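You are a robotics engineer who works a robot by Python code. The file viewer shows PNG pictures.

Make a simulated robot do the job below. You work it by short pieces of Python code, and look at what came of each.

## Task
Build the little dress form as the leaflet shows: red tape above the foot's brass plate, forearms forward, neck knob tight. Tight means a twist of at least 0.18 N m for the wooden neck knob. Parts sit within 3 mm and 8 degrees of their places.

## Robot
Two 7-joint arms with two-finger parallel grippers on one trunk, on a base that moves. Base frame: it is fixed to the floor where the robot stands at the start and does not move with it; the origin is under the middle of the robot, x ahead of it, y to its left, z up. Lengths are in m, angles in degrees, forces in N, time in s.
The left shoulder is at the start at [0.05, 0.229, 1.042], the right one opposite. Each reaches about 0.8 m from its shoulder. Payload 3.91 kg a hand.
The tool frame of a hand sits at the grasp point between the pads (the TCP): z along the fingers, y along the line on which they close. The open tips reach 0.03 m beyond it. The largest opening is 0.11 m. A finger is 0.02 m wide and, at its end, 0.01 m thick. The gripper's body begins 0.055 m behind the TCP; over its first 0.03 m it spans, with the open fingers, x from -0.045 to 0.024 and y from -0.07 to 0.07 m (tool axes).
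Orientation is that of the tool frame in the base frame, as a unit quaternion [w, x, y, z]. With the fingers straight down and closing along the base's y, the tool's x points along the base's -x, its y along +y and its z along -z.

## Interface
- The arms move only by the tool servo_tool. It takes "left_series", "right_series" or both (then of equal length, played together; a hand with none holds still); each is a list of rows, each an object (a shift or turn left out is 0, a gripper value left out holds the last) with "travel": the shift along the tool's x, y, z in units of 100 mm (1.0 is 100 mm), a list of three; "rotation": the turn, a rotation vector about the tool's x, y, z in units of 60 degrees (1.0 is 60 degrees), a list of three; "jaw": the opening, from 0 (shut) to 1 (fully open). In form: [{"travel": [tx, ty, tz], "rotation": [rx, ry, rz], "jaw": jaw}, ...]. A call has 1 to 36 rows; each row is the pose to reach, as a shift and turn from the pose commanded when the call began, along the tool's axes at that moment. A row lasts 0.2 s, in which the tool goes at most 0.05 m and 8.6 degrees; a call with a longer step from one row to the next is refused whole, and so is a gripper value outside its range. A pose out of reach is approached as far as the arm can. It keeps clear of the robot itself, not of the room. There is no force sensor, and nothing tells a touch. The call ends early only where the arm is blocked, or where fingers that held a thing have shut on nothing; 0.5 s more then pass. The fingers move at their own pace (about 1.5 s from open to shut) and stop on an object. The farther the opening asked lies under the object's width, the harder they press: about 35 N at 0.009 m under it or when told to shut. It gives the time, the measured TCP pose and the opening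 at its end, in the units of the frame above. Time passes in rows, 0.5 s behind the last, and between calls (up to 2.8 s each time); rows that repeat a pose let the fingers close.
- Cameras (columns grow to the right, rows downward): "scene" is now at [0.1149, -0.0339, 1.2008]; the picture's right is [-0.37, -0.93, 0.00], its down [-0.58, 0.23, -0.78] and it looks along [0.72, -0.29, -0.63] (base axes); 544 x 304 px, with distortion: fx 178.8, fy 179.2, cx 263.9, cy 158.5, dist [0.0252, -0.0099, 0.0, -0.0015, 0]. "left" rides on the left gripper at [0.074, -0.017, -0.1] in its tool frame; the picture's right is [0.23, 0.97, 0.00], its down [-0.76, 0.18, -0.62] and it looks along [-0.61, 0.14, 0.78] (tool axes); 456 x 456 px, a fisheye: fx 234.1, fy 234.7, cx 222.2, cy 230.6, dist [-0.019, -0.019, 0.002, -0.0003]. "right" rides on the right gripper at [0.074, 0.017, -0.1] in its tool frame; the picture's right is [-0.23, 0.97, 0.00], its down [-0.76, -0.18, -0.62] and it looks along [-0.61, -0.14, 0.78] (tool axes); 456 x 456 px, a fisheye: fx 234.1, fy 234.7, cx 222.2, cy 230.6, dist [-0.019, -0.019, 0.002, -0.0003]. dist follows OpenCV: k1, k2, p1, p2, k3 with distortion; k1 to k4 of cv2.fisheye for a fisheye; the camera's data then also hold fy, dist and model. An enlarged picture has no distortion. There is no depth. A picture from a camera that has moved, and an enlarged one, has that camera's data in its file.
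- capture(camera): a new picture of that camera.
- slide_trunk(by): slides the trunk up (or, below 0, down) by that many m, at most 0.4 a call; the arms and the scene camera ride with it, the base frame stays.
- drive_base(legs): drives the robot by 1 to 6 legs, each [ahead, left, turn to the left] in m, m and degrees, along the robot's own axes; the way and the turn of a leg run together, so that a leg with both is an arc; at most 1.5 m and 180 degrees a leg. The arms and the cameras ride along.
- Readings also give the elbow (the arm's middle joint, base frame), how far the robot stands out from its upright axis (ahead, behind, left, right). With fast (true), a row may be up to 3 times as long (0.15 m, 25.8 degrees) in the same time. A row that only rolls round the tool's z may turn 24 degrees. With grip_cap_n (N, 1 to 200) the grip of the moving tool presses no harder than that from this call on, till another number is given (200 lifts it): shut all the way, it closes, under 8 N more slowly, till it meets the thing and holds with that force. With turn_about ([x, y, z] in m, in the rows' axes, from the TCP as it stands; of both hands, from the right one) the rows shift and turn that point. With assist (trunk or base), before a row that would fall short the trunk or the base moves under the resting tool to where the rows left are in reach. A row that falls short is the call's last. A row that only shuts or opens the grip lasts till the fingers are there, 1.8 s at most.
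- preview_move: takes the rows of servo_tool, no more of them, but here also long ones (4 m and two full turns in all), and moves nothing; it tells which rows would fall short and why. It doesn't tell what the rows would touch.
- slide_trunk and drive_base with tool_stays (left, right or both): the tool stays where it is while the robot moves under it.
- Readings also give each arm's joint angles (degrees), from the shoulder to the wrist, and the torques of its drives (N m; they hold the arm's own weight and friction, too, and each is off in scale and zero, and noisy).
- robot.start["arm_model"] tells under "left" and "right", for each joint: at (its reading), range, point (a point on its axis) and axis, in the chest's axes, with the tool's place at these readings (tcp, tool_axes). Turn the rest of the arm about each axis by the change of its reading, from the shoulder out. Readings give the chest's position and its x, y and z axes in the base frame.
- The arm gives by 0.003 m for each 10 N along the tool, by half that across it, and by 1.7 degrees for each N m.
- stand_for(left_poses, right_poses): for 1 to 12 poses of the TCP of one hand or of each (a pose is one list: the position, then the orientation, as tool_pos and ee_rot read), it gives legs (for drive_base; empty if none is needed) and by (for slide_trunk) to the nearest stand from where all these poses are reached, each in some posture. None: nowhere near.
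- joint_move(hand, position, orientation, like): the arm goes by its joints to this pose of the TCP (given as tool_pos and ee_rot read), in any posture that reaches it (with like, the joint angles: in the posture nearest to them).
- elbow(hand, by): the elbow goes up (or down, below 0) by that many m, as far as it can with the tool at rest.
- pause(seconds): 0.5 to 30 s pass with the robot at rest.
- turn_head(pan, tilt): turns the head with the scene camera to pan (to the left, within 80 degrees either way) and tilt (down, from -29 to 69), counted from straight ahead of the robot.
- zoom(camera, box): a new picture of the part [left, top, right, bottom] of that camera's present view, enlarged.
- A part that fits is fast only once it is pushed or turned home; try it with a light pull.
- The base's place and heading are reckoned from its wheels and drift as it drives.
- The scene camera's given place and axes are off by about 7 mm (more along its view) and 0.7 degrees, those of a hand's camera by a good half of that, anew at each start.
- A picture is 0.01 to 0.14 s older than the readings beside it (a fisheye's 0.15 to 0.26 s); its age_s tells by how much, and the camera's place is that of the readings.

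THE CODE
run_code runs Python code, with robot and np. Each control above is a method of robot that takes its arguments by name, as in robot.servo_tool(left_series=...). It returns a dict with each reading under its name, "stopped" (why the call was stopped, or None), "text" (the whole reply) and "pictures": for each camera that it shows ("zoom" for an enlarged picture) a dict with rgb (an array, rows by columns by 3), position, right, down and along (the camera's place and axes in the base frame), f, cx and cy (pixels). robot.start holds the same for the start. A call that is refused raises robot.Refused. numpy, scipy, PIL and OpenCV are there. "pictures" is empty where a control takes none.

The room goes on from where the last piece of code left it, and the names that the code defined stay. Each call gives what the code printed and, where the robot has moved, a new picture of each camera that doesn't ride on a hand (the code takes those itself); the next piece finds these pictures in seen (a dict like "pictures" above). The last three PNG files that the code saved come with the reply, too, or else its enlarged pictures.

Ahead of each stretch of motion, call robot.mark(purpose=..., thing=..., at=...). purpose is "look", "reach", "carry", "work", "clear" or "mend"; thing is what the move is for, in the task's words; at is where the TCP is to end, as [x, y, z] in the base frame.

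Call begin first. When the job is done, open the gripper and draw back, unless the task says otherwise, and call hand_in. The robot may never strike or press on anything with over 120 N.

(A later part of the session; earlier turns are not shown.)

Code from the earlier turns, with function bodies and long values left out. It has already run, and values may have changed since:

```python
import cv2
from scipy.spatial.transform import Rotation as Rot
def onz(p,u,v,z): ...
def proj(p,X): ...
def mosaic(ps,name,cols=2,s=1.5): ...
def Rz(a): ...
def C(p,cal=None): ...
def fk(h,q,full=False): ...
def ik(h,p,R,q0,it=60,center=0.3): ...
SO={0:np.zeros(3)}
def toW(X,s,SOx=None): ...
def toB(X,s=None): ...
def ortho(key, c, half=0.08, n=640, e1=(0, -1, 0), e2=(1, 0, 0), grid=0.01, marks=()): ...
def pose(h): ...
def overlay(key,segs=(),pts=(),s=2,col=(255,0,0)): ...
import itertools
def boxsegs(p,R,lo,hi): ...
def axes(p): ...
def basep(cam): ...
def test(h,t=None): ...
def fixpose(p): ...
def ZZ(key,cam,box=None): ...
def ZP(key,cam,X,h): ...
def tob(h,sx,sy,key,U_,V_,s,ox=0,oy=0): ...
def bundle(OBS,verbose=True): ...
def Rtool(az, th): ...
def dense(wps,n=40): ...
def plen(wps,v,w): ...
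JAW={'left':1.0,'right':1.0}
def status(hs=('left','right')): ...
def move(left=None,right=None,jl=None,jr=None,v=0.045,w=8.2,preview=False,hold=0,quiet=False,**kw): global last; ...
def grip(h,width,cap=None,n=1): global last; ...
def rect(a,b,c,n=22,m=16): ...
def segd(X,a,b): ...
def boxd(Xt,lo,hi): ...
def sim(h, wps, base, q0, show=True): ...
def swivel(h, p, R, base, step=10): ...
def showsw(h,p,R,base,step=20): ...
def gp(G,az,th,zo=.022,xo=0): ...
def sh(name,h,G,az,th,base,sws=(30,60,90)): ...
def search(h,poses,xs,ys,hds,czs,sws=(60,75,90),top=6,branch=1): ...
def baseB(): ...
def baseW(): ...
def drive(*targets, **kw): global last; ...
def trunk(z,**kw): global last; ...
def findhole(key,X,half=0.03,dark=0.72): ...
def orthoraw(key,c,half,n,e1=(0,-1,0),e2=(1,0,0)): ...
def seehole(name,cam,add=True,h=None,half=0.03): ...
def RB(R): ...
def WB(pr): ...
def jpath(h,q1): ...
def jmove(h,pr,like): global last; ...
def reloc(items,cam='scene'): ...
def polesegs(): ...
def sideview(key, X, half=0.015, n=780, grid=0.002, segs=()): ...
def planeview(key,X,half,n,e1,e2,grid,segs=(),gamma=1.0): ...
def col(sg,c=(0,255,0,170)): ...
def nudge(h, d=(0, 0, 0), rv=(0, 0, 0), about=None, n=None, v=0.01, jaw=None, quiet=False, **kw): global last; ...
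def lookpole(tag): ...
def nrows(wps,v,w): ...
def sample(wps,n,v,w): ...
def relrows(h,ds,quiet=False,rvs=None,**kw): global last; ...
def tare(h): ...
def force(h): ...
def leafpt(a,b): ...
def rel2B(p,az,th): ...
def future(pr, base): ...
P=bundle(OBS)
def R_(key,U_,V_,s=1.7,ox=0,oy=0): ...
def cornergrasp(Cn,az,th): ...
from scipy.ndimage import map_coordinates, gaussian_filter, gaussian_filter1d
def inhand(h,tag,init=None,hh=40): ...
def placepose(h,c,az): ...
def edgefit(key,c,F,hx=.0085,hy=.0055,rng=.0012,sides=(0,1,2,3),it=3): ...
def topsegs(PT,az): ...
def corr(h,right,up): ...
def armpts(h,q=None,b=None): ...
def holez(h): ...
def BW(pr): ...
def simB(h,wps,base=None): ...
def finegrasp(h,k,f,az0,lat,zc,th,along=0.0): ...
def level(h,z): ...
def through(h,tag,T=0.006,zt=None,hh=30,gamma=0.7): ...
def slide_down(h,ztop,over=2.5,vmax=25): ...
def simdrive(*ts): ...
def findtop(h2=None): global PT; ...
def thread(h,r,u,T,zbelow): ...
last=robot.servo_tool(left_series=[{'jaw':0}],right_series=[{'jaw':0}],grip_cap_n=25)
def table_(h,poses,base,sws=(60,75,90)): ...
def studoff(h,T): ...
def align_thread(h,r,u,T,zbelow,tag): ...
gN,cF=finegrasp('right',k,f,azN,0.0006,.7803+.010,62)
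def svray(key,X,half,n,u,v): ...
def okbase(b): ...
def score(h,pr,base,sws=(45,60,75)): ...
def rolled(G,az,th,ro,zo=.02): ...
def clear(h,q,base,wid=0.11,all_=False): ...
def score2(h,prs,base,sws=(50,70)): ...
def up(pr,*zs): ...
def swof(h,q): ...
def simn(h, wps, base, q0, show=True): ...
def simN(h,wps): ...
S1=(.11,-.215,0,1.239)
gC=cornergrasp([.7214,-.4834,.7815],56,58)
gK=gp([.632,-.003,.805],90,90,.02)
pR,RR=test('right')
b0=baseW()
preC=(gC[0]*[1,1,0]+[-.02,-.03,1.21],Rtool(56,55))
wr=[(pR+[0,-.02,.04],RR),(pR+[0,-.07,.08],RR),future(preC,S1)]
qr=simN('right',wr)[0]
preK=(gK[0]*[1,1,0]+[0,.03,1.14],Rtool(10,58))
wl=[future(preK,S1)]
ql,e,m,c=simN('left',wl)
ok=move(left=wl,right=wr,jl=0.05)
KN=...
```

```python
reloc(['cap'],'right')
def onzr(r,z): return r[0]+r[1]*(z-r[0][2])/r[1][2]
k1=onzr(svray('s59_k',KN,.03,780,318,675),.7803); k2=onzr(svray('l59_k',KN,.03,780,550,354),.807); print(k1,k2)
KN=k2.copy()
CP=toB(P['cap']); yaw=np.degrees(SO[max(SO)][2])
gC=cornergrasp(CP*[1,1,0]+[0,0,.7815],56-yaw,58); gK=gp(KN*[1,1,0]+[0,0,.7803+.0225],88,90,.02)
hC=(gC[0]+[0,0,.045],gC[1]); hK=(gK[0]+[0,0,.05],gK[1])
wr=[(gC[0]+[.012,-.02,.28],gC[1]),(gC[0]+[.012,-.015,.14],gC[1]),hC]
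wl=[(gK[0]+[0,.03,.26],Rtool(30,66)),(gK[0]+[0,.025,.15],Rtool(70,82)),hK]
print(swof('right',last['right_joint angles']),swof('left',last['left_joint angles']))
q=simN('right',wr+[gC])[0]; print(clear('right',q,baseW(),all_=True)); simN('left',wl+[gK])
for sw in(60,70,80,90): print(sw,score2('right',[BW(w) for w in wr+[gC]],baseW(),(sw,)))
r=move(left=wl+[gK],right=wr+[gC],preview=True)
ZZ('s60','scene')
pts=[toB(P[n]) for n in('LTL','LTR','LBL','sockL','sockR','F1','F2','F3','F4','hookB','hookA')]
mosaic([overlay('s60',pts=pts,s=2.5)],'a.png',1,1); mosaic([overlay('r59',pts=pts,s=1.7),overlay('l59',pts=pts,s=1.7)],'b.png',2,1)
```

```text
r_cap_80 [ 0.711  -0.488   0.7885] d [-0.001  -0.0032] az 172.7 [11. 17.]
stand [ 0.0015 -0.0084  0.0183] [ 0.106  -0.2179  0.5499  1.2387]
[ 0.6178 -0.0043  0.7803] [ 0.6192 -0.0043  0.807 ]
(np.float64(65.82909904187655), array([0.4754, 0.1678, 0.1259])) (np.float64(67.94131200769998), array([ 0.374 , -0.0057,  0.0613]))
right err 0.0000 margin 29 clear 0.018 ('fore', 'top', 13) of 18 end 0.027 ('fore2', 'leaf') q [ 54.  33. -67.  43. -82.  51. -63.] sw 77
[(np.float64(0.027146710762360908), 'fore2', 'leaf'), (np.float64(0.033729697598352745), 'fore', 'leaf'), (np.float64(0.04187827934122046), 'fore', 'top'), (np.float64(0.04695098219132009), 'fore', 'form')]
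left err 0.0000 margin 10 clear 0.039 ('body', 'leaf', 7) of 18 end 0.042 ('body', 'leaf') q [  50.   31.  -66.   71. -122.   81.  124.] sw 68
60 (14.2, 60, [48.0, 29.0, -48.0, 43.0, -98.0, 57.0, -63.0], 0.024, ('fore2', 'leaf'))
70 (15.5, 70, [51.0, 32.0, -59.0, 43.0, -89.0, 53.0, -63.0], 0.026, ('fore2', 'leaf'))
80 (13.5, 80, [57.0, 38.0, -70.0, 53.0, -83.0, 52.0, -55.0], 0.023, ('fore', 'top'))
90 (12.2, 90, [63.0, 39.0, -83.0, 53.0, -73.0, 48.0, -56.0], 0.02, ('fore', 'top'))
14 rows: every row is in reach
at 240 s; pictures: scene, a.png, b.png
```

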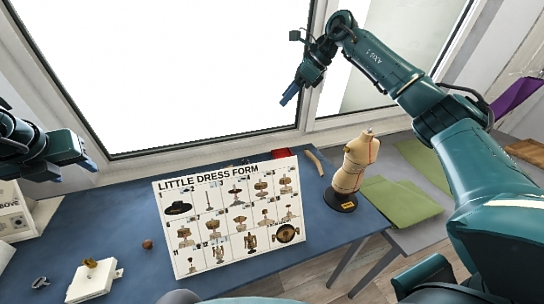

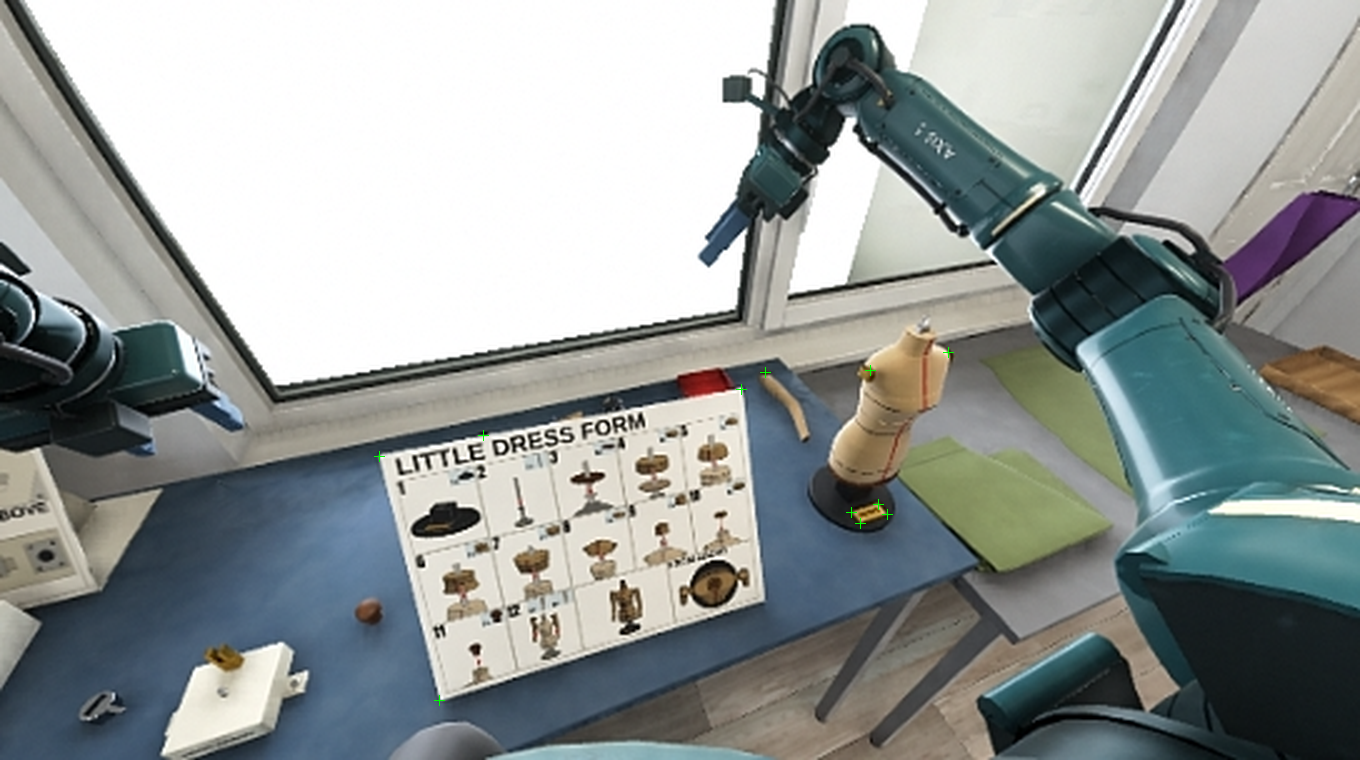

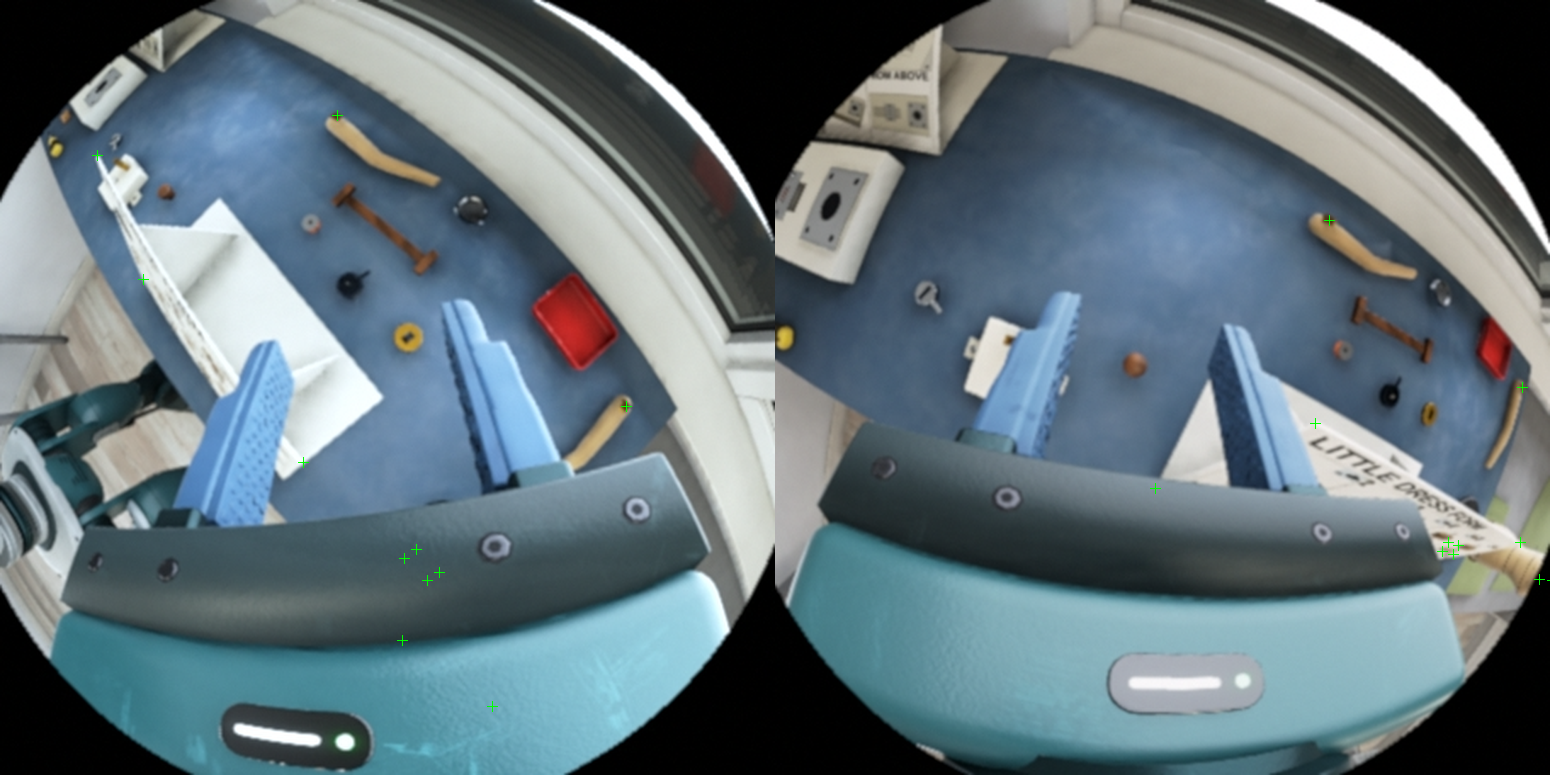

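```python
wr=[(gC[0]+[.018,-.015,.28],gC[1]),(gC[0]+[.016,-.004,.14],gC[1]),hC]
q,e,m,c=simN('right',wr+[gC]); assert c[0]>.02
robot.mark(purpose='reach',thing='brass cap and neck knob',at=gC[0].tolist())
ok=move(left=wl,right=wr)
print(swof('right',last['right_joint angles'])[0],clear('right',last['right_joint angles'],baseW(),all_=True))
ZZ('r61','right');ZZ('l61','left'); mosaic([C('r61'),C('l61')],'a.png',2,1.6)
```

```text
right err 0.0000 margin 29 clear 0.021 ('fore', 'top', 13) of 18 end 0.027 ('fore2', 'leaf') q [ 54.  33. -67.  43. -82.  51. -63.] sw 77
t 242.4 stopped None base [0.1024, -0.2104, -0.5] chest 1.2391
left [ 0.6187 -0.0045  0.872 ] az 88.35 th 89.73 roll -0.08 w 0.0499 
  q [51.6, 32.6, -61.1, 78.1, -122.1, 88.9, 126.6] tau [8.77, 3.28, 6.02, 2.89, -0.35, 0.2, 0.12] elbow [0.3743, 0.1671, 1.0792]
right [ 0.7077 -0.4943  0.8574] az 54.67 th 57.84 roll 0.02 w 0.0561 
  q [55.5, 37.6, -66.1, 53.0, -85.6, 53.6, -54.8] tau [9.8, 2.84, 3.32, 2.17, 0.24, -0.44, 0.0] elbow [0.3642, -0.6179, 1.1022]
76.57679226996066 [(np.float64(0.025192570763560157), 'fore', 'top'), (np.float64(0.027551342715802375), 'fore2', 'leaf'), (np.float64(0.03166438656638619), 'fore', 'form'), (np.float64(0.035291094514672834), 'fore2', 'top')]
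at 242 s; pictures: scene, a.png
```

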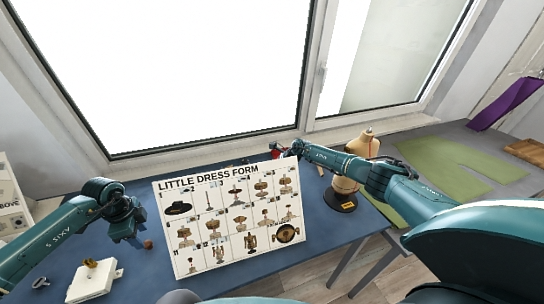

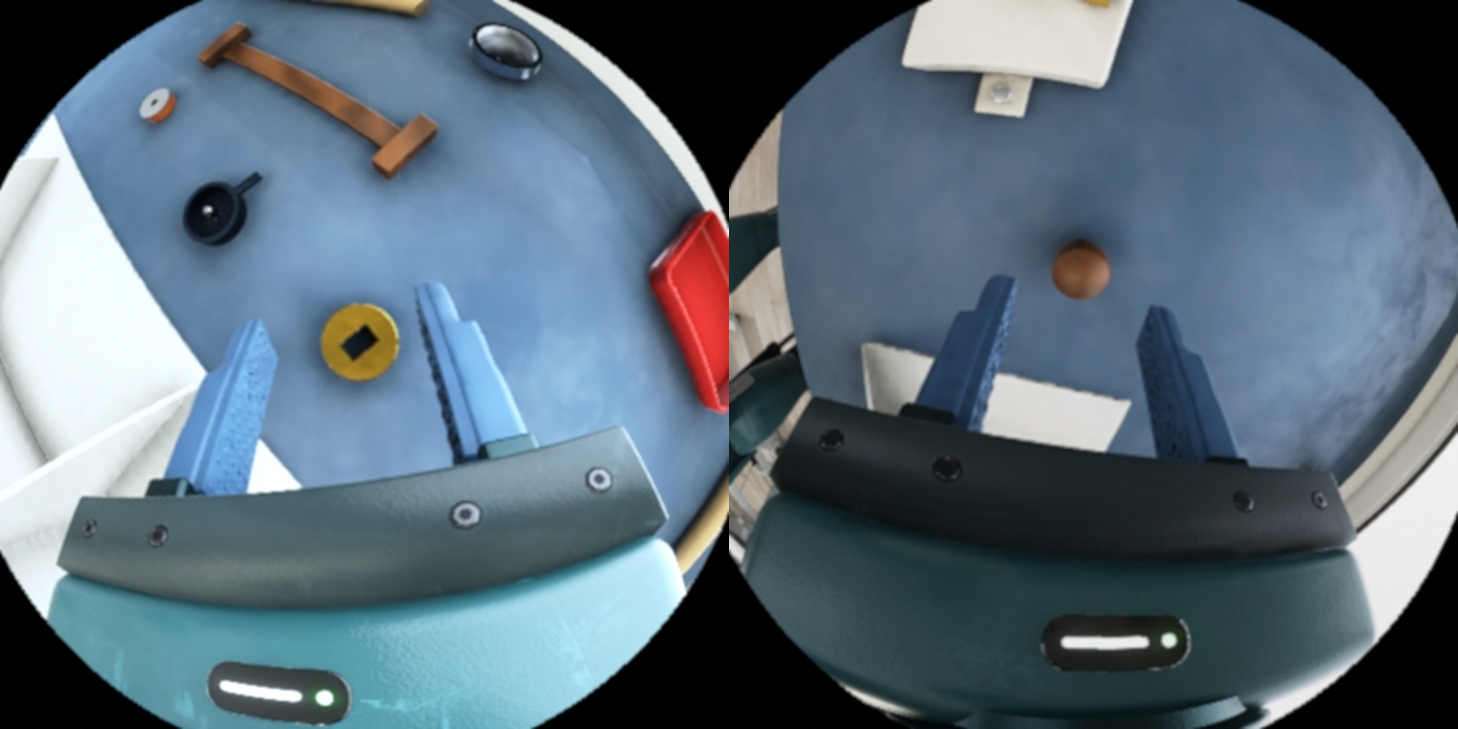

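```python
k,f=seehole('cap','right',add=False,h=42)
_,cF=finegrasp('right',k,f,-7,0,.7815,58)
ZP('l61_k','left',KN,42); ZP('s61_k','scene',KN-[0,0,.01],12)
def knobsegs(b,A=np.eye(3),prof=((0,.00865),(.018,.014),(.027,.014)),c=(0,255,0,200)):
    a=np.linspace(0,2*np.pi,33); sg=[]
    for z,r in prof:
        ring=[b+A@[r*np.cos(t),r*np.sin(t),z] for t in a]; sg+=[(x,y,c) for x,y in zip(ring[:-1],ring[1:])]
    return sg
KB=KN*[1,1,0]+[0,0,.7803]
mosaic([ortho(k,cF[0],.025,780,-cF[1][:,1],cF[1][:,0],.005),sideview('l61_k',KB+[0,0,.016],.024,780,.002,knobsegs(KB)),sideview('s61_k',KB+[0,0,.016],.024,780,.002,knobsegs(KB))],'b.png',2,1)
```

```text
r_cap_81 not found
Traceback (most recent call last):
  File "code115", line 2, in <module>
    _,cF=finegrasp('right',k,f,-7,0,.7815,58)
         ~~~~~~~~~^^^^^^^^^^^^^^^^^^^^^^^^^^^
  File "code59", line 3, in finegrasp
    az=f[1]+180*round((az0-f[1])/180); c,F,sz,res=edgefit(k,f[0],Rz(az),rng=.002,it=4); az=np.degrees(np.arctan2(F[1,0],F[0,0])); print('hole',c,az,sz,res)
       ~^^^
TypeError: 'NoneType' object is not subscriptable
at 242 s; pictures: 730_zoom.png
```

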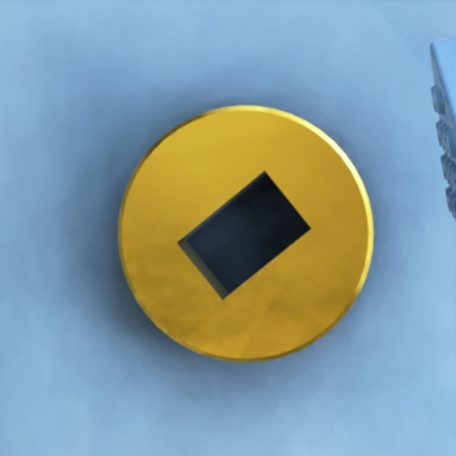

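```python
f=(onz(C(k),244,236,.7885),-7.3,None)
_,cF=finegrasp('right',k,f,-7,0,.7815,58)
ZP('l61_k','left',KN,42); ZP('s61_k','scene',KN-[0,0,.01],12)
def knobsegs(b,A=np.eye(3),prof=((0,.00865),(.018,.014),(.027,.014)),c=(0,255,0,200)):
    a=np.linspace(0,2*np.pi,33); sg=[]
    for z,r in prof:
        ring=[b+A@[r*np.cos(t),r*np.sin(t),z] for t in a]; sg+=[(x,y,c) for x,y in zip(ring[:-1],ring[1:])]
    return sg
KB=KN*[1,1,0]+[0,0,.7803]
mosaic([ortho(k,cF[0],.025,780,-cF[1][:,1],cF[1][:,0],.005),sideview('l61_k',KB+[0,0,.016],.024,780,.002,knobsegs(KB)),sideview('s61_k',KB+[0,0,.016],.024,780,.002,knobsegs(KB))],'b.png',2,1)
print(CP,KB)
```

```text
hole [ 0.7117 -0.4893  0.7885] -7.480588664704564 [16.8895 10.8461] 0.009721466372190493
[ 0.711  -0.488   0.7885] [ 0.6192 -0.0043  0.7803]
at 242 s; pictures: b.png
```

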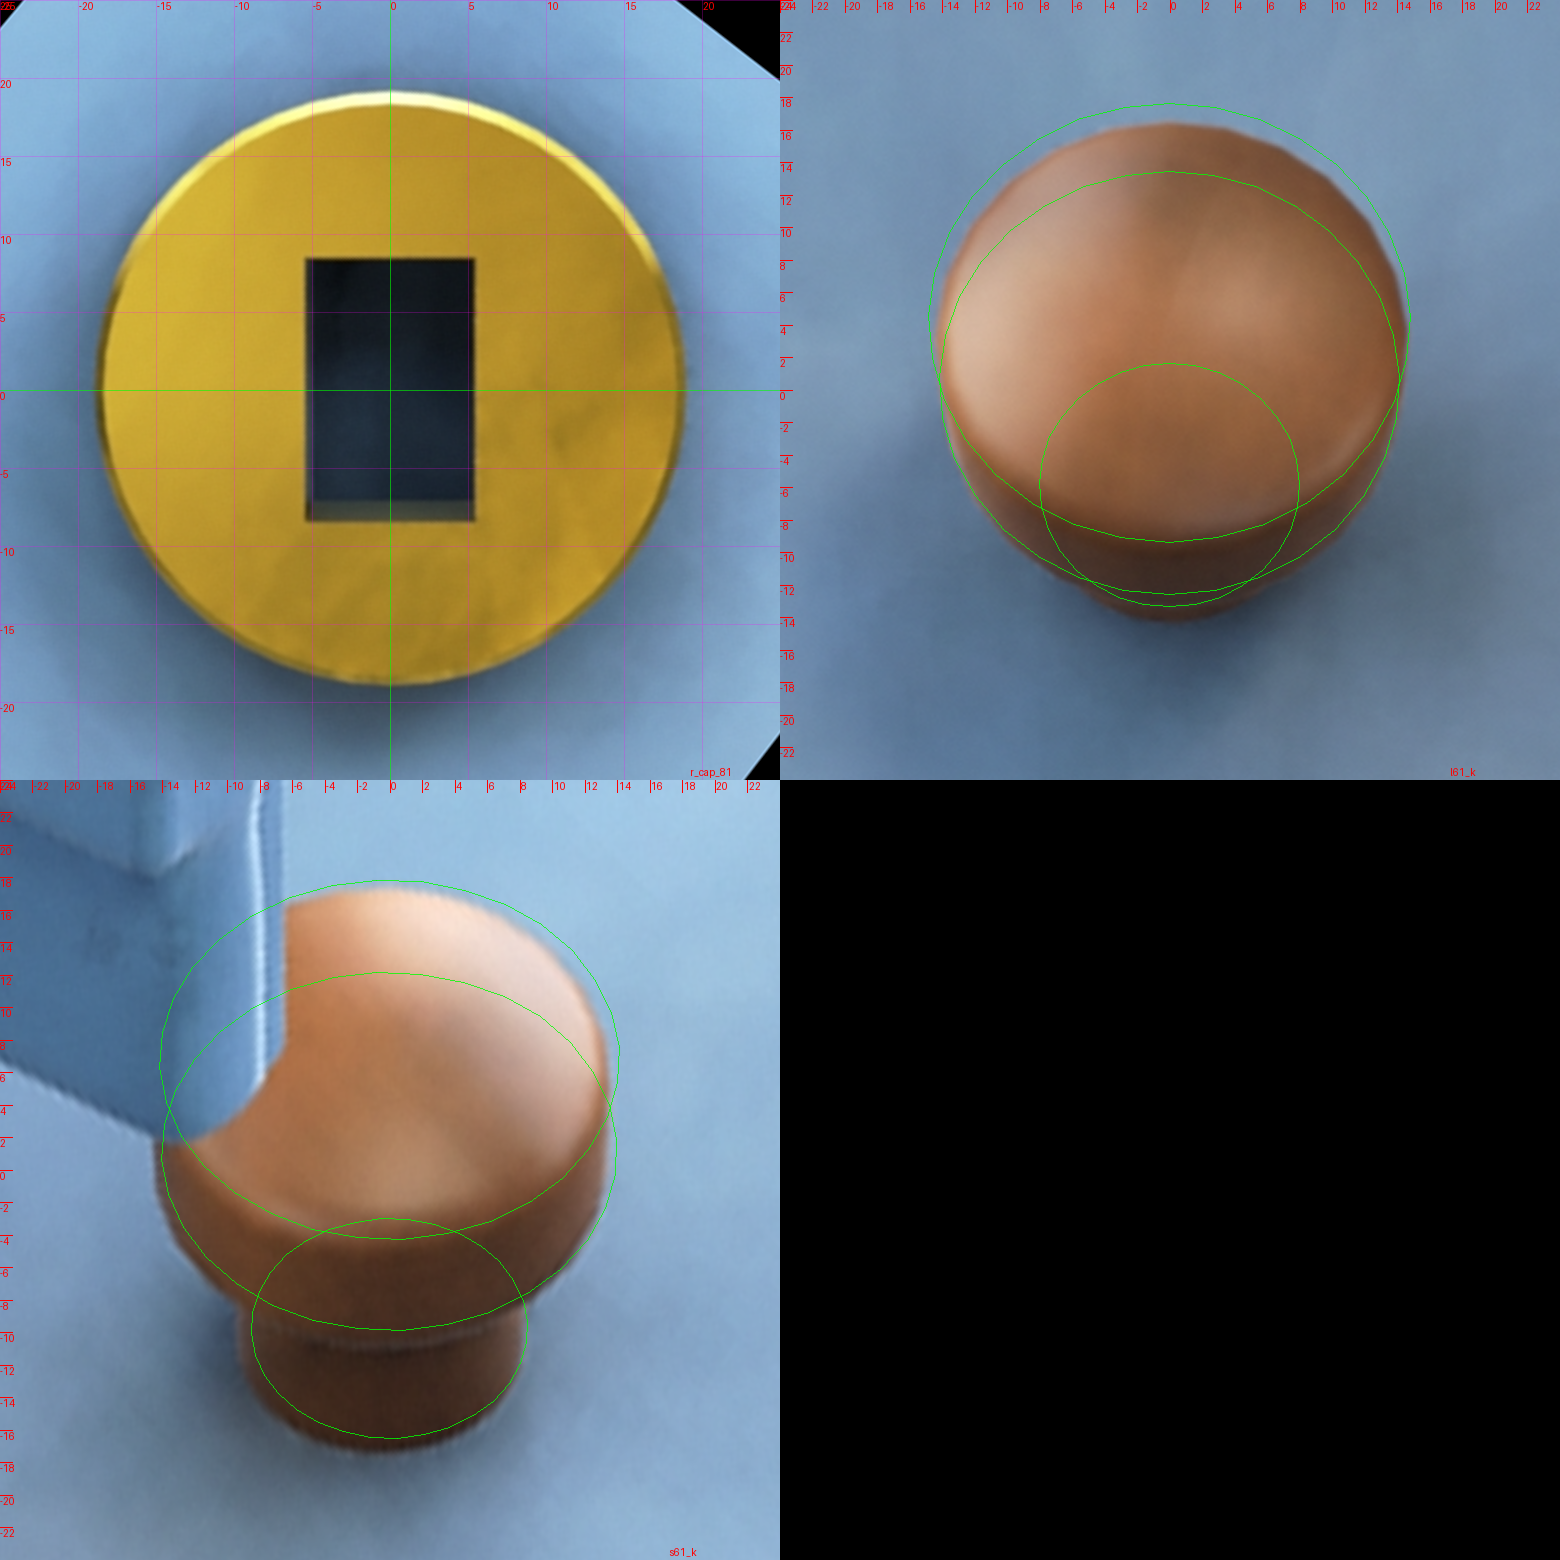

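```python
KB=KB+[0.0002,.0008,0]
azc=56-yaw; dc=Rz(azc)[:,0]
gC=cornergrasp(cF[0]*[1,1,0]-dc*.0014+[0,0,.7816],azc,58); gK=gp(KB+[0,0,.022],88,90,.02)
tare('right')
ok=move(left=[gK],right=[gC],jl=.042,jr=.05,v=.03); force('right')
k1=inhand('right','cap0',cF,hh=52)
ZP('l62_k','left',KB+[0,0,.016],55)
PROF=((0,.009),(.018,.014),(.0255,.014))
mosaic([C(k1),sideview('l62_k',KB+[0,0,.016],.03,780,.002,knobsegs(KB,prof=PROF))],'a.png',2,1)
p,R=test('right'); print('corner',p+R@[-.01,0,.03]); p,R=test('left'); print('knob in tool',R.T@(KB-p)*1000)
```

```text
t 243.5 stopped None base [0.1024, -0.2104, -0.5] chest 1.2391
left [ 0.6193 -0.0032  0.8235] az 87.69 th 90.21 roll -0.06 w 0.0421 
  q [48.7, 30.2, -62.6, 71.4, -124.1, 82.2, 123.1] tau [7.91, 4.0, 5.6, 2.2, -0.31, -0.07, 0.08] elbow [0.368, 0.1541, 1.0668]
right [ 0.7062 -0.4971  0.8114] az 55.20 th 58.00 roll -0.05 w 0.0508 
  q [53.1, 32.1, -64.9, 42.0, -83.3, 51.8, -63.9] tau [10.18, 3.47, 2.55, 2.54, 0.23, -0.37, 0.0] elbow [0.3697, -0.5941, 1.0828]
  pushes with [-1.  -0.3  0.6]
r_in_cap0 tool mm [-4.04 -0.55 24.44] shift [-0.57  0.29  0.  ] turn 0.20 size [16.91 10.89] res 0.011 up [0. 0. 1.]
corner [ 0.7104 -0.491   0.7806]
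knob in tool [-0.177   0.193  43.1755]
at 244 s; pictures: scene, a.png
```

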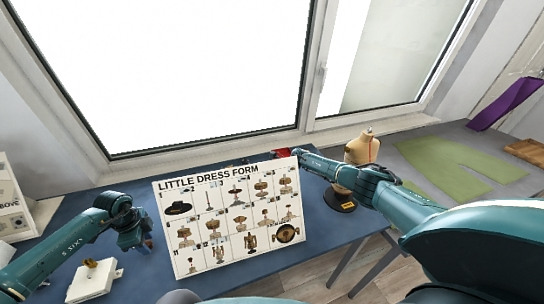

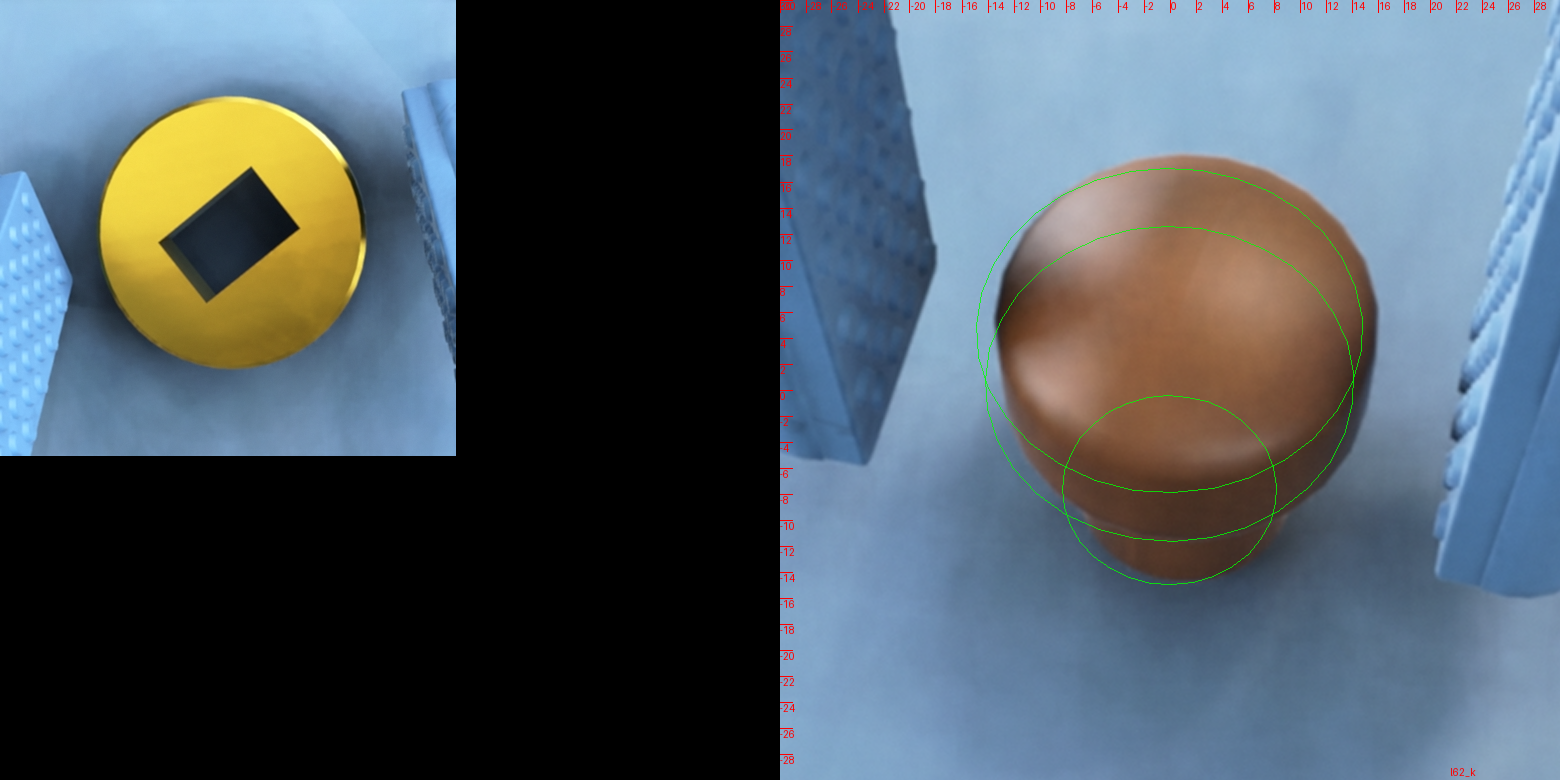

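```python
from scipy.optimize import least_squares
from scipy.spatial import ConvexHull
def padsegs(h,w=None):
    p,R=test(h); w=last[h+'_grip_width'] if w is None else w; sg=[]
    for s in(-1,1):
        c=[p+R@[x,s*w/2,z] for x,z in((-.01,-.01),(-.01,.03),(.01,.03),(.01,-.01))]; sg+=[(a,b,(255,0,0,220)) for a,b in zip(c[:-1],c[1:])]
        sg+=[(p+R@[0,s*w/2,0],p+R@[0,s*w/2,.03],(255,255,0,220))]
    return sg
def knobedge(key):
    im=C(key)['rgb'].astype(float); s=gaussian_filter((im[...,0]-im[...,2])/(im[...,0]+im[...,2]+10),1)
    m=(s>-.04).astype(np.uint8); n,lab,st,ce=cv2.connectedComponentsWithStats(m); i=1+st[1:,4].argmax()
    return max(cv2.findContours((lab==i).astype(np.uint8),cv2.RETR_EXTERNAL,cv2.CHAIN_APPROX_NONE)[0],key=len)[:,0].astype(float)
def hulld(pts,uv):
    e=ConvexHull(pts).equations; return (uv@e[:,:2].T+e[:,2]).max(1)
def knobd(key,b,A,uv,prof):
    a=np.linspace(0,2*np.pi,48,endpoint=False); ring=lambda z,r:b+np.c_[r*np.cos(a),r*np.sin(a),z+0*a]@A.T; c=C(key)
    return np.minimum(hulld(proj(c,np.vstack([ring(*x) for x in prof[1:]])),uv),hulld(proj(c,np.vstack([ring(*prof[0]),ring(.006,prof[0][1])])),uv))+.5
E={k_:knobedge(k_) for k_ in('s59_k','l59_k','l61_k','l62_k')}
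def prof_(x): return ((0,x[0]),(x[1],x[2]),(x[3],x[4]),(x[5],.008))
def res(x): return np.concatenate([knobd(k_,np.r_[KB[:2]+x[6+2*i:8+2*i]/1000,.7803],np.eye(3),E[k_][::3],prof_(x/1000)) for i,k_ in enumerate(E)])
s=least_squares(res,np.r_[9,18,13.7,25.5,14,31,np.zeros(8)],loss='soft_l1',diff_step=None); print(s.x,np.abs(s.fun).mean())
PROF=prof_(s.x/1000); KB2=np.r_[KB[:2]+s.x[12:14]/1000,.7803]; p,R=test('left'); print('in tool',R.T@(KB2-p)*1000)
mosaic([sideview('l62_k',KB+[0,0,.016],.03,900,.002,knobsegs(KB2,prof=PROF)+padsegs('left'))],'a.png',1,1)
```

```text
[  9.4313  17.1215 -13.8636  26.1121  13.8826  35.4905  -6.2286 -63.9979
  -0.2576  -1.1659  -0.3962  -0.2989  -1.0639  -0.831 ] 17.578541439039274
in tool [-1.0503 -0.8365 43.1797]
at 244 s; pictures: a.png
```

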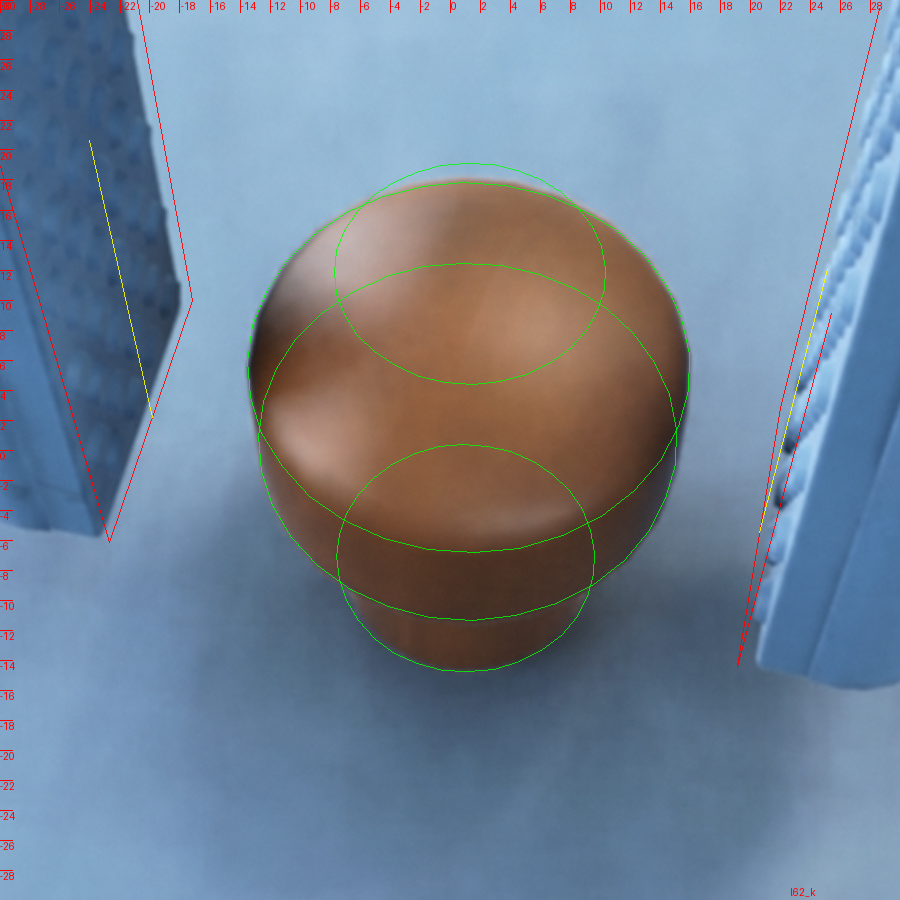

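```python
del E['s59_k']
s=least_squares(res,np.r_[9,18,13.7,25.5,14,31,np.zeros(6)],loss='soft_l1'); print(s.x,np.abs(s.fun).mean()); PROF=prof_(s.x/1000)
KB2=np.r_[KB[:2]+s.x[10:12]/1000,.7803]; p,R=test('left'); o=R.T@(KB2-p); print(o*1000)
assert np.hypot(o[0],o[1])<.002
tl=[float(o[0]*10),float(o[1]*10),0]
last=robot.servo_tool(left_series=[{'travel':tl},{'travel':tl,'jaw':0}],right_series=[{'jaw':.044/.11},{'jaw':0}],grip_cap_n=22); JAW['left']=JAW['right']=0; status()
k2=inhand('right','cap1',level('right',.7885),hh=52)
def knobin(tag,z=None,init=None):
    global KT
    p,R=test('left'); key='l_kn_'+tag; b0=KT if init is None else init; ZP(key,'left',p+R@(b0-[0,0,.016]),55); uv=knobedge(key)[::2]
    A=R@np.diag([1,-1,-1.]); c=proj(C(key),p+R@(b0-[0,0,.016]))[0]
    def r(x): return knobd(key,p+R@(b0+np.r_[x[:2],x[2] if z is None else 0]/1000),A,uv,PROF)
    s=least_squares(r,np.zeros(3)+1e-3,loss='cauchy',x_scale=1); b=b0+np.r_[s.x[:2],s.x[2] if z is None else 0]/1000
    print(key,'knob base in tool mm',b*1000,'res %.2f'%np.median(np.abs(s.fun))); KT=b
    return sideview(key,p+R@(b0-[0,0,.016]),.03,780,.002,knobsegs(p+R@b,A,prof=PROF[:3])+padsegs('left'))
p,R=test('left'); im=knobin('0',z=1,init=np.array([0,0,p[2]-.7803])); KT0=KT.copy(); knobin('0b'); KT=KT0.copy()
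mosaic([C(k2),im],'a.png',2,1)
```

```text
[ 9.1092 17.5583 13.8746 26.7676 13.7606 20.8381 -0.2539 -1.1885 -0.4342
 -0.1018 -1.0882 -0.7028] 0.775017379352244
[-0.9231 -0.866  43.1793]
t 244.7 stopped None base [0.1024, -0.2104, -0.5] chest 1.2391
left [ 0.6191 -0.0047  0.8232] az 87.69 th 90.19 roll -0.03 w 0.0264 
  q [48.6, 30.3, -62.6, 71.6, -124.1, 82.2, 123.3] tau [8.47, 3.31, 5.69, 2.14, -0.33, 0.07, 0.08] elbow [0.3651, 0.1568, 1.0635]
right [ 0.7063 -0.497   0.8117] az 55.21 th 58.00 roll -0.03 w 0.0369 
  q [53.2, 32.2, -64.9, 42.1, -83.4, 51.8, -63.8] tau [9.85, 3.0, 2.71, 2.07, 0.32, -0.31, -0.1] elbow [0.3697, -0.5941, 1.0828]
r_in_cap1 tool mm [-4.54 -0.13 24.48] shift [ 0.19 -0.56  0.  ] turn -0.06 size [16.88 10.86] res 0.011 up [0. 0. 1.]
l_kn_0 knob base in tool mm [-0.0922 -0.2644 42.9154] res 1.27
l_kn_0b knob base in tool mm [ 0.4328 -0.395  41.8051] res 0.82
at 245 s; pictures: scene, a.png
```

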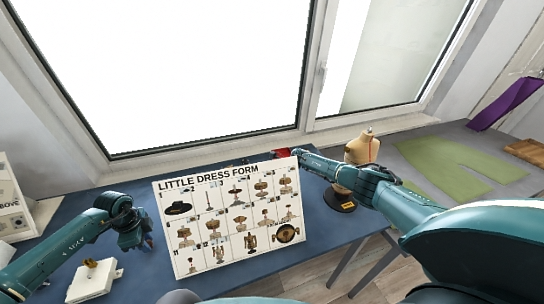

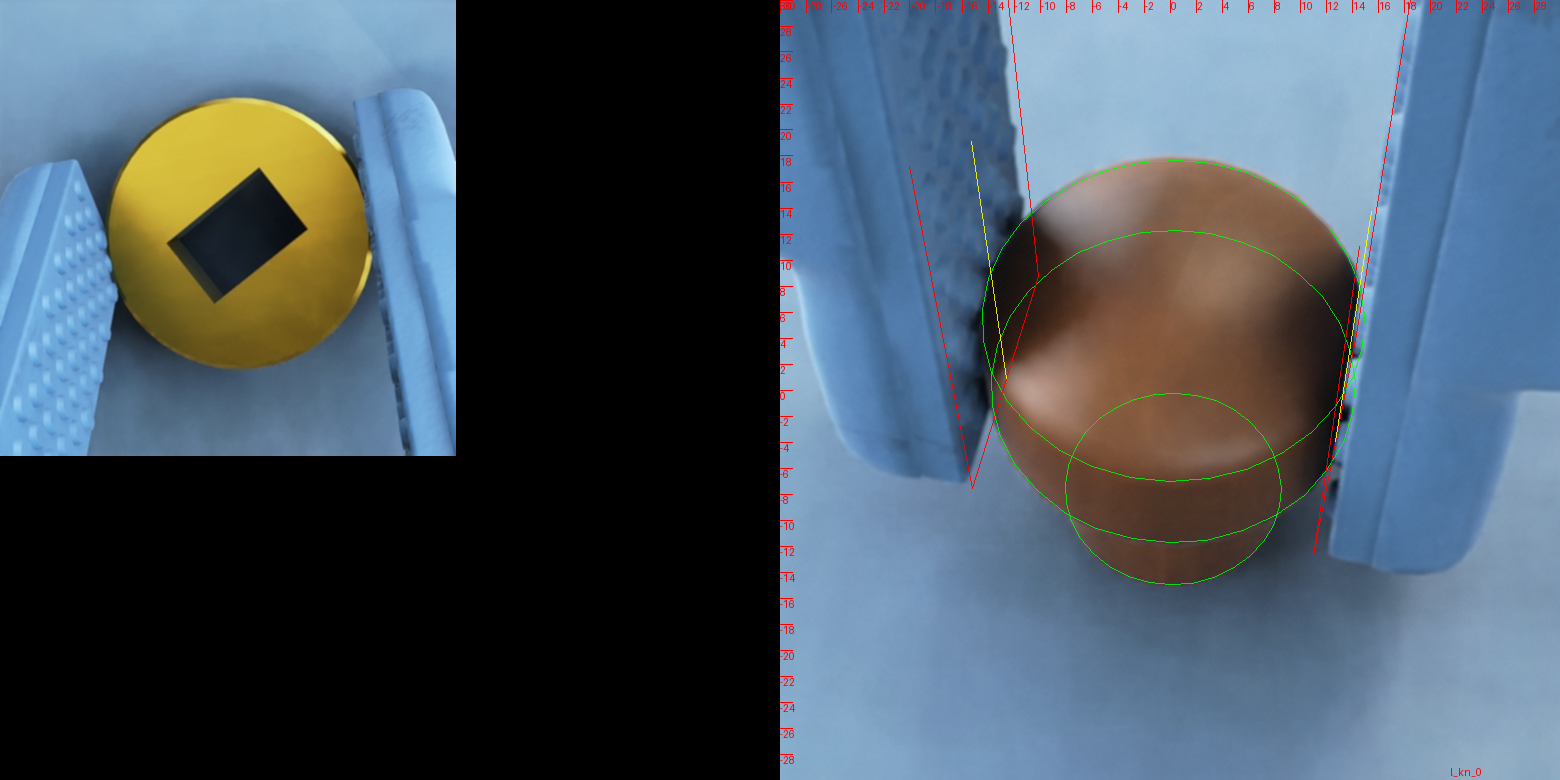

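```python
AX=P['axis']*[1,1,0]
capW=placepose('right',AX+[0,0,1.14],88-180); print(capW[0],np.degrees(np.arctan2(capW[1][1,2],capW[1][0,2])))
knW=(AX+[0,0,1.178],Rtool(60,90))
stW=gp(AX+[0,-.035,1.052],88,15,.02)
for b in[(.02,-.575,-15,1.28),(.02,-.55,-15,1.28),(.04,-.52,-15,1.28),(.06,-.5,-20,1.28),(.09,-.48,-20,1.28),(.09,-.48,-25,1.28),(.02,-.55,-15,1.239),(.06,-.5,-20,1.239)]:
    print(b,okbase(b))
    for n,h,pr in(('knob','left',knW),('cap','right',capW),('steady','right',stW)): print('    ',n,score2(h,[pr],b,(60,)))
```

```text
[ 0.543  -0.732   1.1632] -29.40900768374774
(0.02, -0.575, -15, 1.28) True
     knob (6.5, 60, [86.0, -5.0, -59.0, 50.0, -114.0, 111.0, 125.0], 0.085, ('body', 'top'))
     cap (8.1, 60, [74.0, 7.0, -62.0, 88.0, -142.0, 110.0, 74.0], 0.066, ('body', 'top'))
     steady (23.1, 60, [62.0, 19.0, -57.0, 41.0, -48.0, 86.0, -95.0], 0.039, ('body', 'top'))
(0.02, -0.55, -15, 1.28) True
     knob (9.9, 60, [88.0, -11.0, -59.0, 41.0, -116.0, 108.0, 122.0], 0.085, ('body', 'top'))
     cap (9.3, 60, [74.0, 11.0, -61.0, 90.0, -142.0, 109.0, 73.0], 0.066, ('body', 'top'))
     steady (20.1, 60, [64.0, 19.0, -57.0, 35.0, -48.0, 90.0, -98.0], 0.039, ('body', 'top'))
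(0.04, -0.52, -15, 1.28) True
     knob (10.3, 60, [89.0, -16.0, -59.0, 36.0, -116.0, 107.0, 123.0], 0.085, ('body', 'top'))
     cap (7.2, 60, [72.0, 17.0, -59.0, 97.0, -140.0, 110.0, 72.0], 0.066, ('body', 'top'))
     steady (23.1, 60, [61.0, 24.0, -54.0, 40.0, -49.0, 92.0, -97.0], 0.039, ('body', 'top'))
(0.06, -0.5, -20, 1.28) True
     knob (7.5, 60, [87.0, -10.0, -60.0, 47.0, -114.0, 110.0, 132.0], 0.085, ('body', 'top'))
     cap (8.9, 60, [72.0, 15.0, -60.0, 98.0, -140.0, 109.0, 70.0], 0.066, ('body', 'top'))
     steady (19.0, 60, [64.0, 19.0, -57.0, 34.0, -49.0, 96.0, -100.0], 0.038, ('body', 'top'))
(0.09, -0.48, -20, 1.28) True
     knob (7.0, 60, [86.0, -13.0, -60.0, 49.0, -114.0, 110.0, 136.0], 0.085, ('body', 'top'))
     cap (5.5, 60, [70.0, 20.0, -58.0, 106.0, -138.0, 111.0, 71.0], 0.066, ('body', 'top'))
     steady (23.1, 60, [59.0, 26.0, -54.0, 46.0, -50.0, 95.0, -97.0], 0.038, ('body', 'top'))
(0.09, -0.48, -25, 1.28) True
     knob (3.8, 60, [84.0, -5.0, -60.0, 58.0, -112.0, 112.0, 142.0], 0.085, ('body', 'top'))
     cap (9.2, 60, [71.0, 14.0, -60.0, 101.0, -139.0, 109.0, 69.0], 0.066, ('body', 'top'))
     steady (17.6, 60, [65.0, 16.0, -58.0, 33.0, -50.0, 99.0, -101.0], 0.039, ('body', 'top'))
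(0.02, -0.55, -15, 1.239) True
     knob (6.0, 60, [94.0, -13.0, -57.0, 36.0, -115.0, 111.0, 120.0], 0.085, ('body', 'top'))
     cap (4.4, 60, [78.0, 9.0, -58.0, 88.0, -139.0, 112.0, 71.0], 0.066, ('body', 'top'))
     steady (23.1, 60, [65.0, 22.0, -56.0, 43.0, -47.0, 88.0, -91.0], 0.038, ('body', 'top'))
(0.06, -0.5, -20, 1.239) True
     knob (3.4, 60, [92.0, -12.0, -57.0, 43.0, -114.0, 113.0, 130.0], 0.085, ('body', 'top'))
     cap (3.8, 60, [77.0, 14.0, -57.0, 96.0, -136.0, 112.0, 69.0], 0.066, ('body', 'top'))
     steady (23.1, 60, [66.0, 22.0, -56.0, 42.0, -48.0, 94.0, -93.0], 0.039, ('body', 'top'))
at 245 s; pictures: none, as the robot has not moved
```

```python
out=[]
for b in itertools.product((-.09,-.06,-.03,0,.03),(-.62,-.58,-.55,-.52,-.49),(-35,-30,-25,-20,-15,-10),(1.28,)):
    if not okbase(b): continue
    sc=[score2('left',[knW,(knW[0]+[0,0,.02],knW[1])],b,(60,70)),score2('right',[capW],b,(60,70))]
    out.append((min(s[0] for s in sc),b,sc,score2('right',[stW],b,(60,)),score2('right',[gp(AX+[0,-.035,1.052],88,35,.02)],b,(60,))))
out.sort(key=lambda x:-x[0])
for o in out[:10]: print(o[0],o[1],*o[2],o[3],o[4],sep='\n    ')
print(last['trunk travel left (down, up)'])
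```

```text
11.0
    (0, -0.55, -15, 1.28)
    (11.0, 60, [94.0, -16.0, -58.0, 26.0, -117.0, 107.0, 114.0], 0.105, ('body', 'top'))
    (13.4, 60, [75.0, 9.0, -61.0, 84.0, -142.0, 106.0, 70.0], 0.066, ('body', 'top'))
    (-99,)
    (24.0, 60, [69.0, 17.0, -58.0, 39.0, -67.0, 87.0, -88.0], 0.04, ('body', 'top'))
10.4
    (0, -0.52, -20, 1.28)
    (10.4, 60, [94.0, -13.0, -58.0, 25.0, -117.0, 107.0, 116.0], 0.105, ('body', 'top'))
    (19.3, 60, [76.0, 6.0, -61.0, 80.0, -142.0, 102.0, 66.0], 0.066, ('body', 'top'))
    (-99,)
    (-99,)
10.3
    (-0.03, -0.62, -10, 1.28)
    (10.3, 60, [94.0, -13.0, -58.0, 25.0, -117.0, 106.0, 106.0], 0.105, ('body', 'top'))
    (13.6, 60, [77.0, 2.0, -62.0, 75.0, -145.0, 106.0, 74.0], 0.066, ('body', 'top'))
    (11.8, 60, [66.0, 13.0, -59.0, 27.0, -47.0, 86.0, -99.0], 0.039, ('body', 'top'))
    (24.0, 60, [69.0, 17.0, -59.0, 43.0, -67.0, 81.0, -83.0], 0.04, ('body', 'top'))
8.8
    (0, -0.49, -25, 1.28)
    (8.8, 60, [94.0, -11.0, -58.0, 24.0, -118.0, 106.0, 118.0], 0.105, ('body', 'top'))
    (25.7, 60, [77.0, 3.0, -62.0, 74.0, -141.0, 98.0, 61.0], 0.066, ('body', 'top'))
    (-99,)
    (-99,)
8.4
    (-0.03, -0.52, -25, 1.28)
    (8.4, 60, [94.0, -8.0, -58.0, 23.0, -118.0, 106.0, 113.0], 0.105, ('body', 'top'))
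    (26.6, 60, [79.0, -5.0, -62.0, 62.0, -143.0, 94.0, 59.0], 0.066, ('body', 'top'))
    (-99,)
    (-99,)
8.0
    (-0.03, -0.49, -30, 1.28)
    (8.0, 60, [95.0, -5.0, -58.0, 23.0, -118.0, 106.0, 115.0], 0.105, ('body', 'top'))
    (20.3, 60, [81.0, -9.0, -62.0, 55.0, -142.0, 89.0, 54.0], 0.066, ('body', 'top'))
    (-99,)
    (-99,)
7.8
    (-0.06, -0.62, -20, 1.28)
    (7.8, 60, [91.0, 4.0, -58.0, 39.0, -115.0, 110.0, 111.0], 0.105, ('body', 'top'))
    (9.3, 60, [82.0, -17.0, -63.0, 48.0, -146.0, 93.0, 64.0], 0.066, ('body', 'top'))
    (-99,)
    (-99,)
7.7
    (-0.03, -0.55, -20, 1.28)
    (7.7, 60, [95.0, -10.0, -58.0, 23.0, -118.0, 106.0, 111.0], 0.105, ('body', 'top'))
    (24.9, 60, [78.0, -2.0, -62.0, 68.0, -143.0, 98.0, 64.0], 0.066, ('body', 'top'))
    (-99,)
    (-99,)
7.6
    (0, -0.58, -10, 1.28)
    (7.6, 60, [94.0, -18.0, -57.0, 26.0, -117.0, 107.0, 111.0], 0.105, ('body', 'top'))
    (7.8, 60, [74.0, 11.0, -60.0, 88.0, -143.0, 110.0, 75.0], 0.066, ('body', 'top'))
    (23.1, 60, [61.0, 24.0, -55.0, 42.0, -48.0, 85.0, -95.0], 0.039, ('body', 'top'))
    (24.0, 60, [64.0, 26.0, -55.0, 54.0, -68.0, 82.0, -80.0], 0.04, ('body', 'top'))
7.6
    (0.03, -0.49, -20, 1.28)
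    (7.6, 60, [94.0, -18.0, -57.0, 24.0, -117.0, 106.0, 119.0], 0.105, ('body', 'top'))
    (15.2, 60, [73.0, 13.0, -60.0, 90.0, -140.0, 105.0, 66.0], 0.066, ('body', 'top'))
    (-99,)
    (15.4, 60, [72.0, 15.0, -58.0, 30.0, -67.0, 94.0, -96.0], 0.04, ('body', 'top'))
[-0.46, 0.043]
at 245 s; pictures: none, as the robot has not moved
```

```python
S2=(.005,-.565,-14,1.278)
Rc=capW[1]@Rot.from_euler('y',8,degrees=True).as_matrix(); print(np.degrees(np.arcsin(-Rc[2,2])))
cR=future((capW[0]+[.01,.01,.04],Rc),S2); cL=future((np.array([.66,-.50,1.15]),Rtool(75,90)),S2)
pR,RR=test('right'); pL,RL=test('left'); print(cR[0],cL[0])
wr=[(pR+[0,0,.045],RR),(pR+[.016,-.004,.14],RR),(pR+[.018,-.015,.28],RR),(pR+[.01,0,.335],Rtool(45,56)),cR]
wl=[(pL+[0,.003,.05],RL),(pL+[.06,.025,.2],RL),cL]
qr,e1,m1,c1=simN('right',wr); ql,e2,m2,c2=simN('left',wl)
r=move(left=wl,right=wr,preview=True)
if 'every row' in r['text'] and min(c1[0],c2[0])>.018:
    robot.mark(purpose='carry',thing='brass cap and neck knob',at=toB(capW[0]).tolist())
    ok=move(left=wl,right=wr)
    k2=inhand('right','cap2',hh=52); im=knobin('1',z=1)
    mosaic([C(k2),im],'a.png',2,1)
```

```text
50.002920700157134
[ 0.6701 -0.2362  1.1643] [0.7223 0.0046 1.1111]
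right err 0.0000 margin 18 clear 0.019 ('fore', 'top', 2) of 26 end 0.131 ('body', 'leaf') q [  94.   11.  -82.   86. -127.   97.   85.] sw 86
left err 0.0000 margin 9 clear 0.044 ('body', 'leaf', 0) of 14 end 0.135 ('body', 'leaf') q [  86.   21.  -64.   48. -110.  106.  113.] sw 66
18 rows: every row is in reach
t 248.7 stopped None base [0.1024, -0.2104, -0.5] chest 1.2382
left [0.7219 0.0063 1.111 ] az 88.22 th 90.15 roll -0.03 w 0.0264 
  q [83.6, 20.1, -57.5, 48.7, -115.3, 107.9, 111.7] tau [10.83, 1.28, 5.25, 1.66, -0.31, -0.03, 0.04] elbow [0.4518, 0.1041, 1.2157]
right [ 0.6707 -0.234   1.1638] az -15.97 th 50.05 roll 0.10 w 0.0369 
  q [90.8, 9.9, -78.1, 85.2, -130.9, 99.7, 82.6] tau [10.62, 0.34, 4.56, 0.32, -0.57, -0.29, -0.11] elbow [0.4592, -0.4759, 1.2473]
r_in_cap2 tool mm [-4.64 -0.05 24.41] shift [ 0.01 -0.14  0.  ] turn 0.04 size [17.   11.06] res 0.015 up [-0.1324  0.0402  0.9904]
l_kn_1 knob base in tool mm [-0.076  -0.1373 42.9154] res 1.53
at 249 s; pictures: scene, a.png
```

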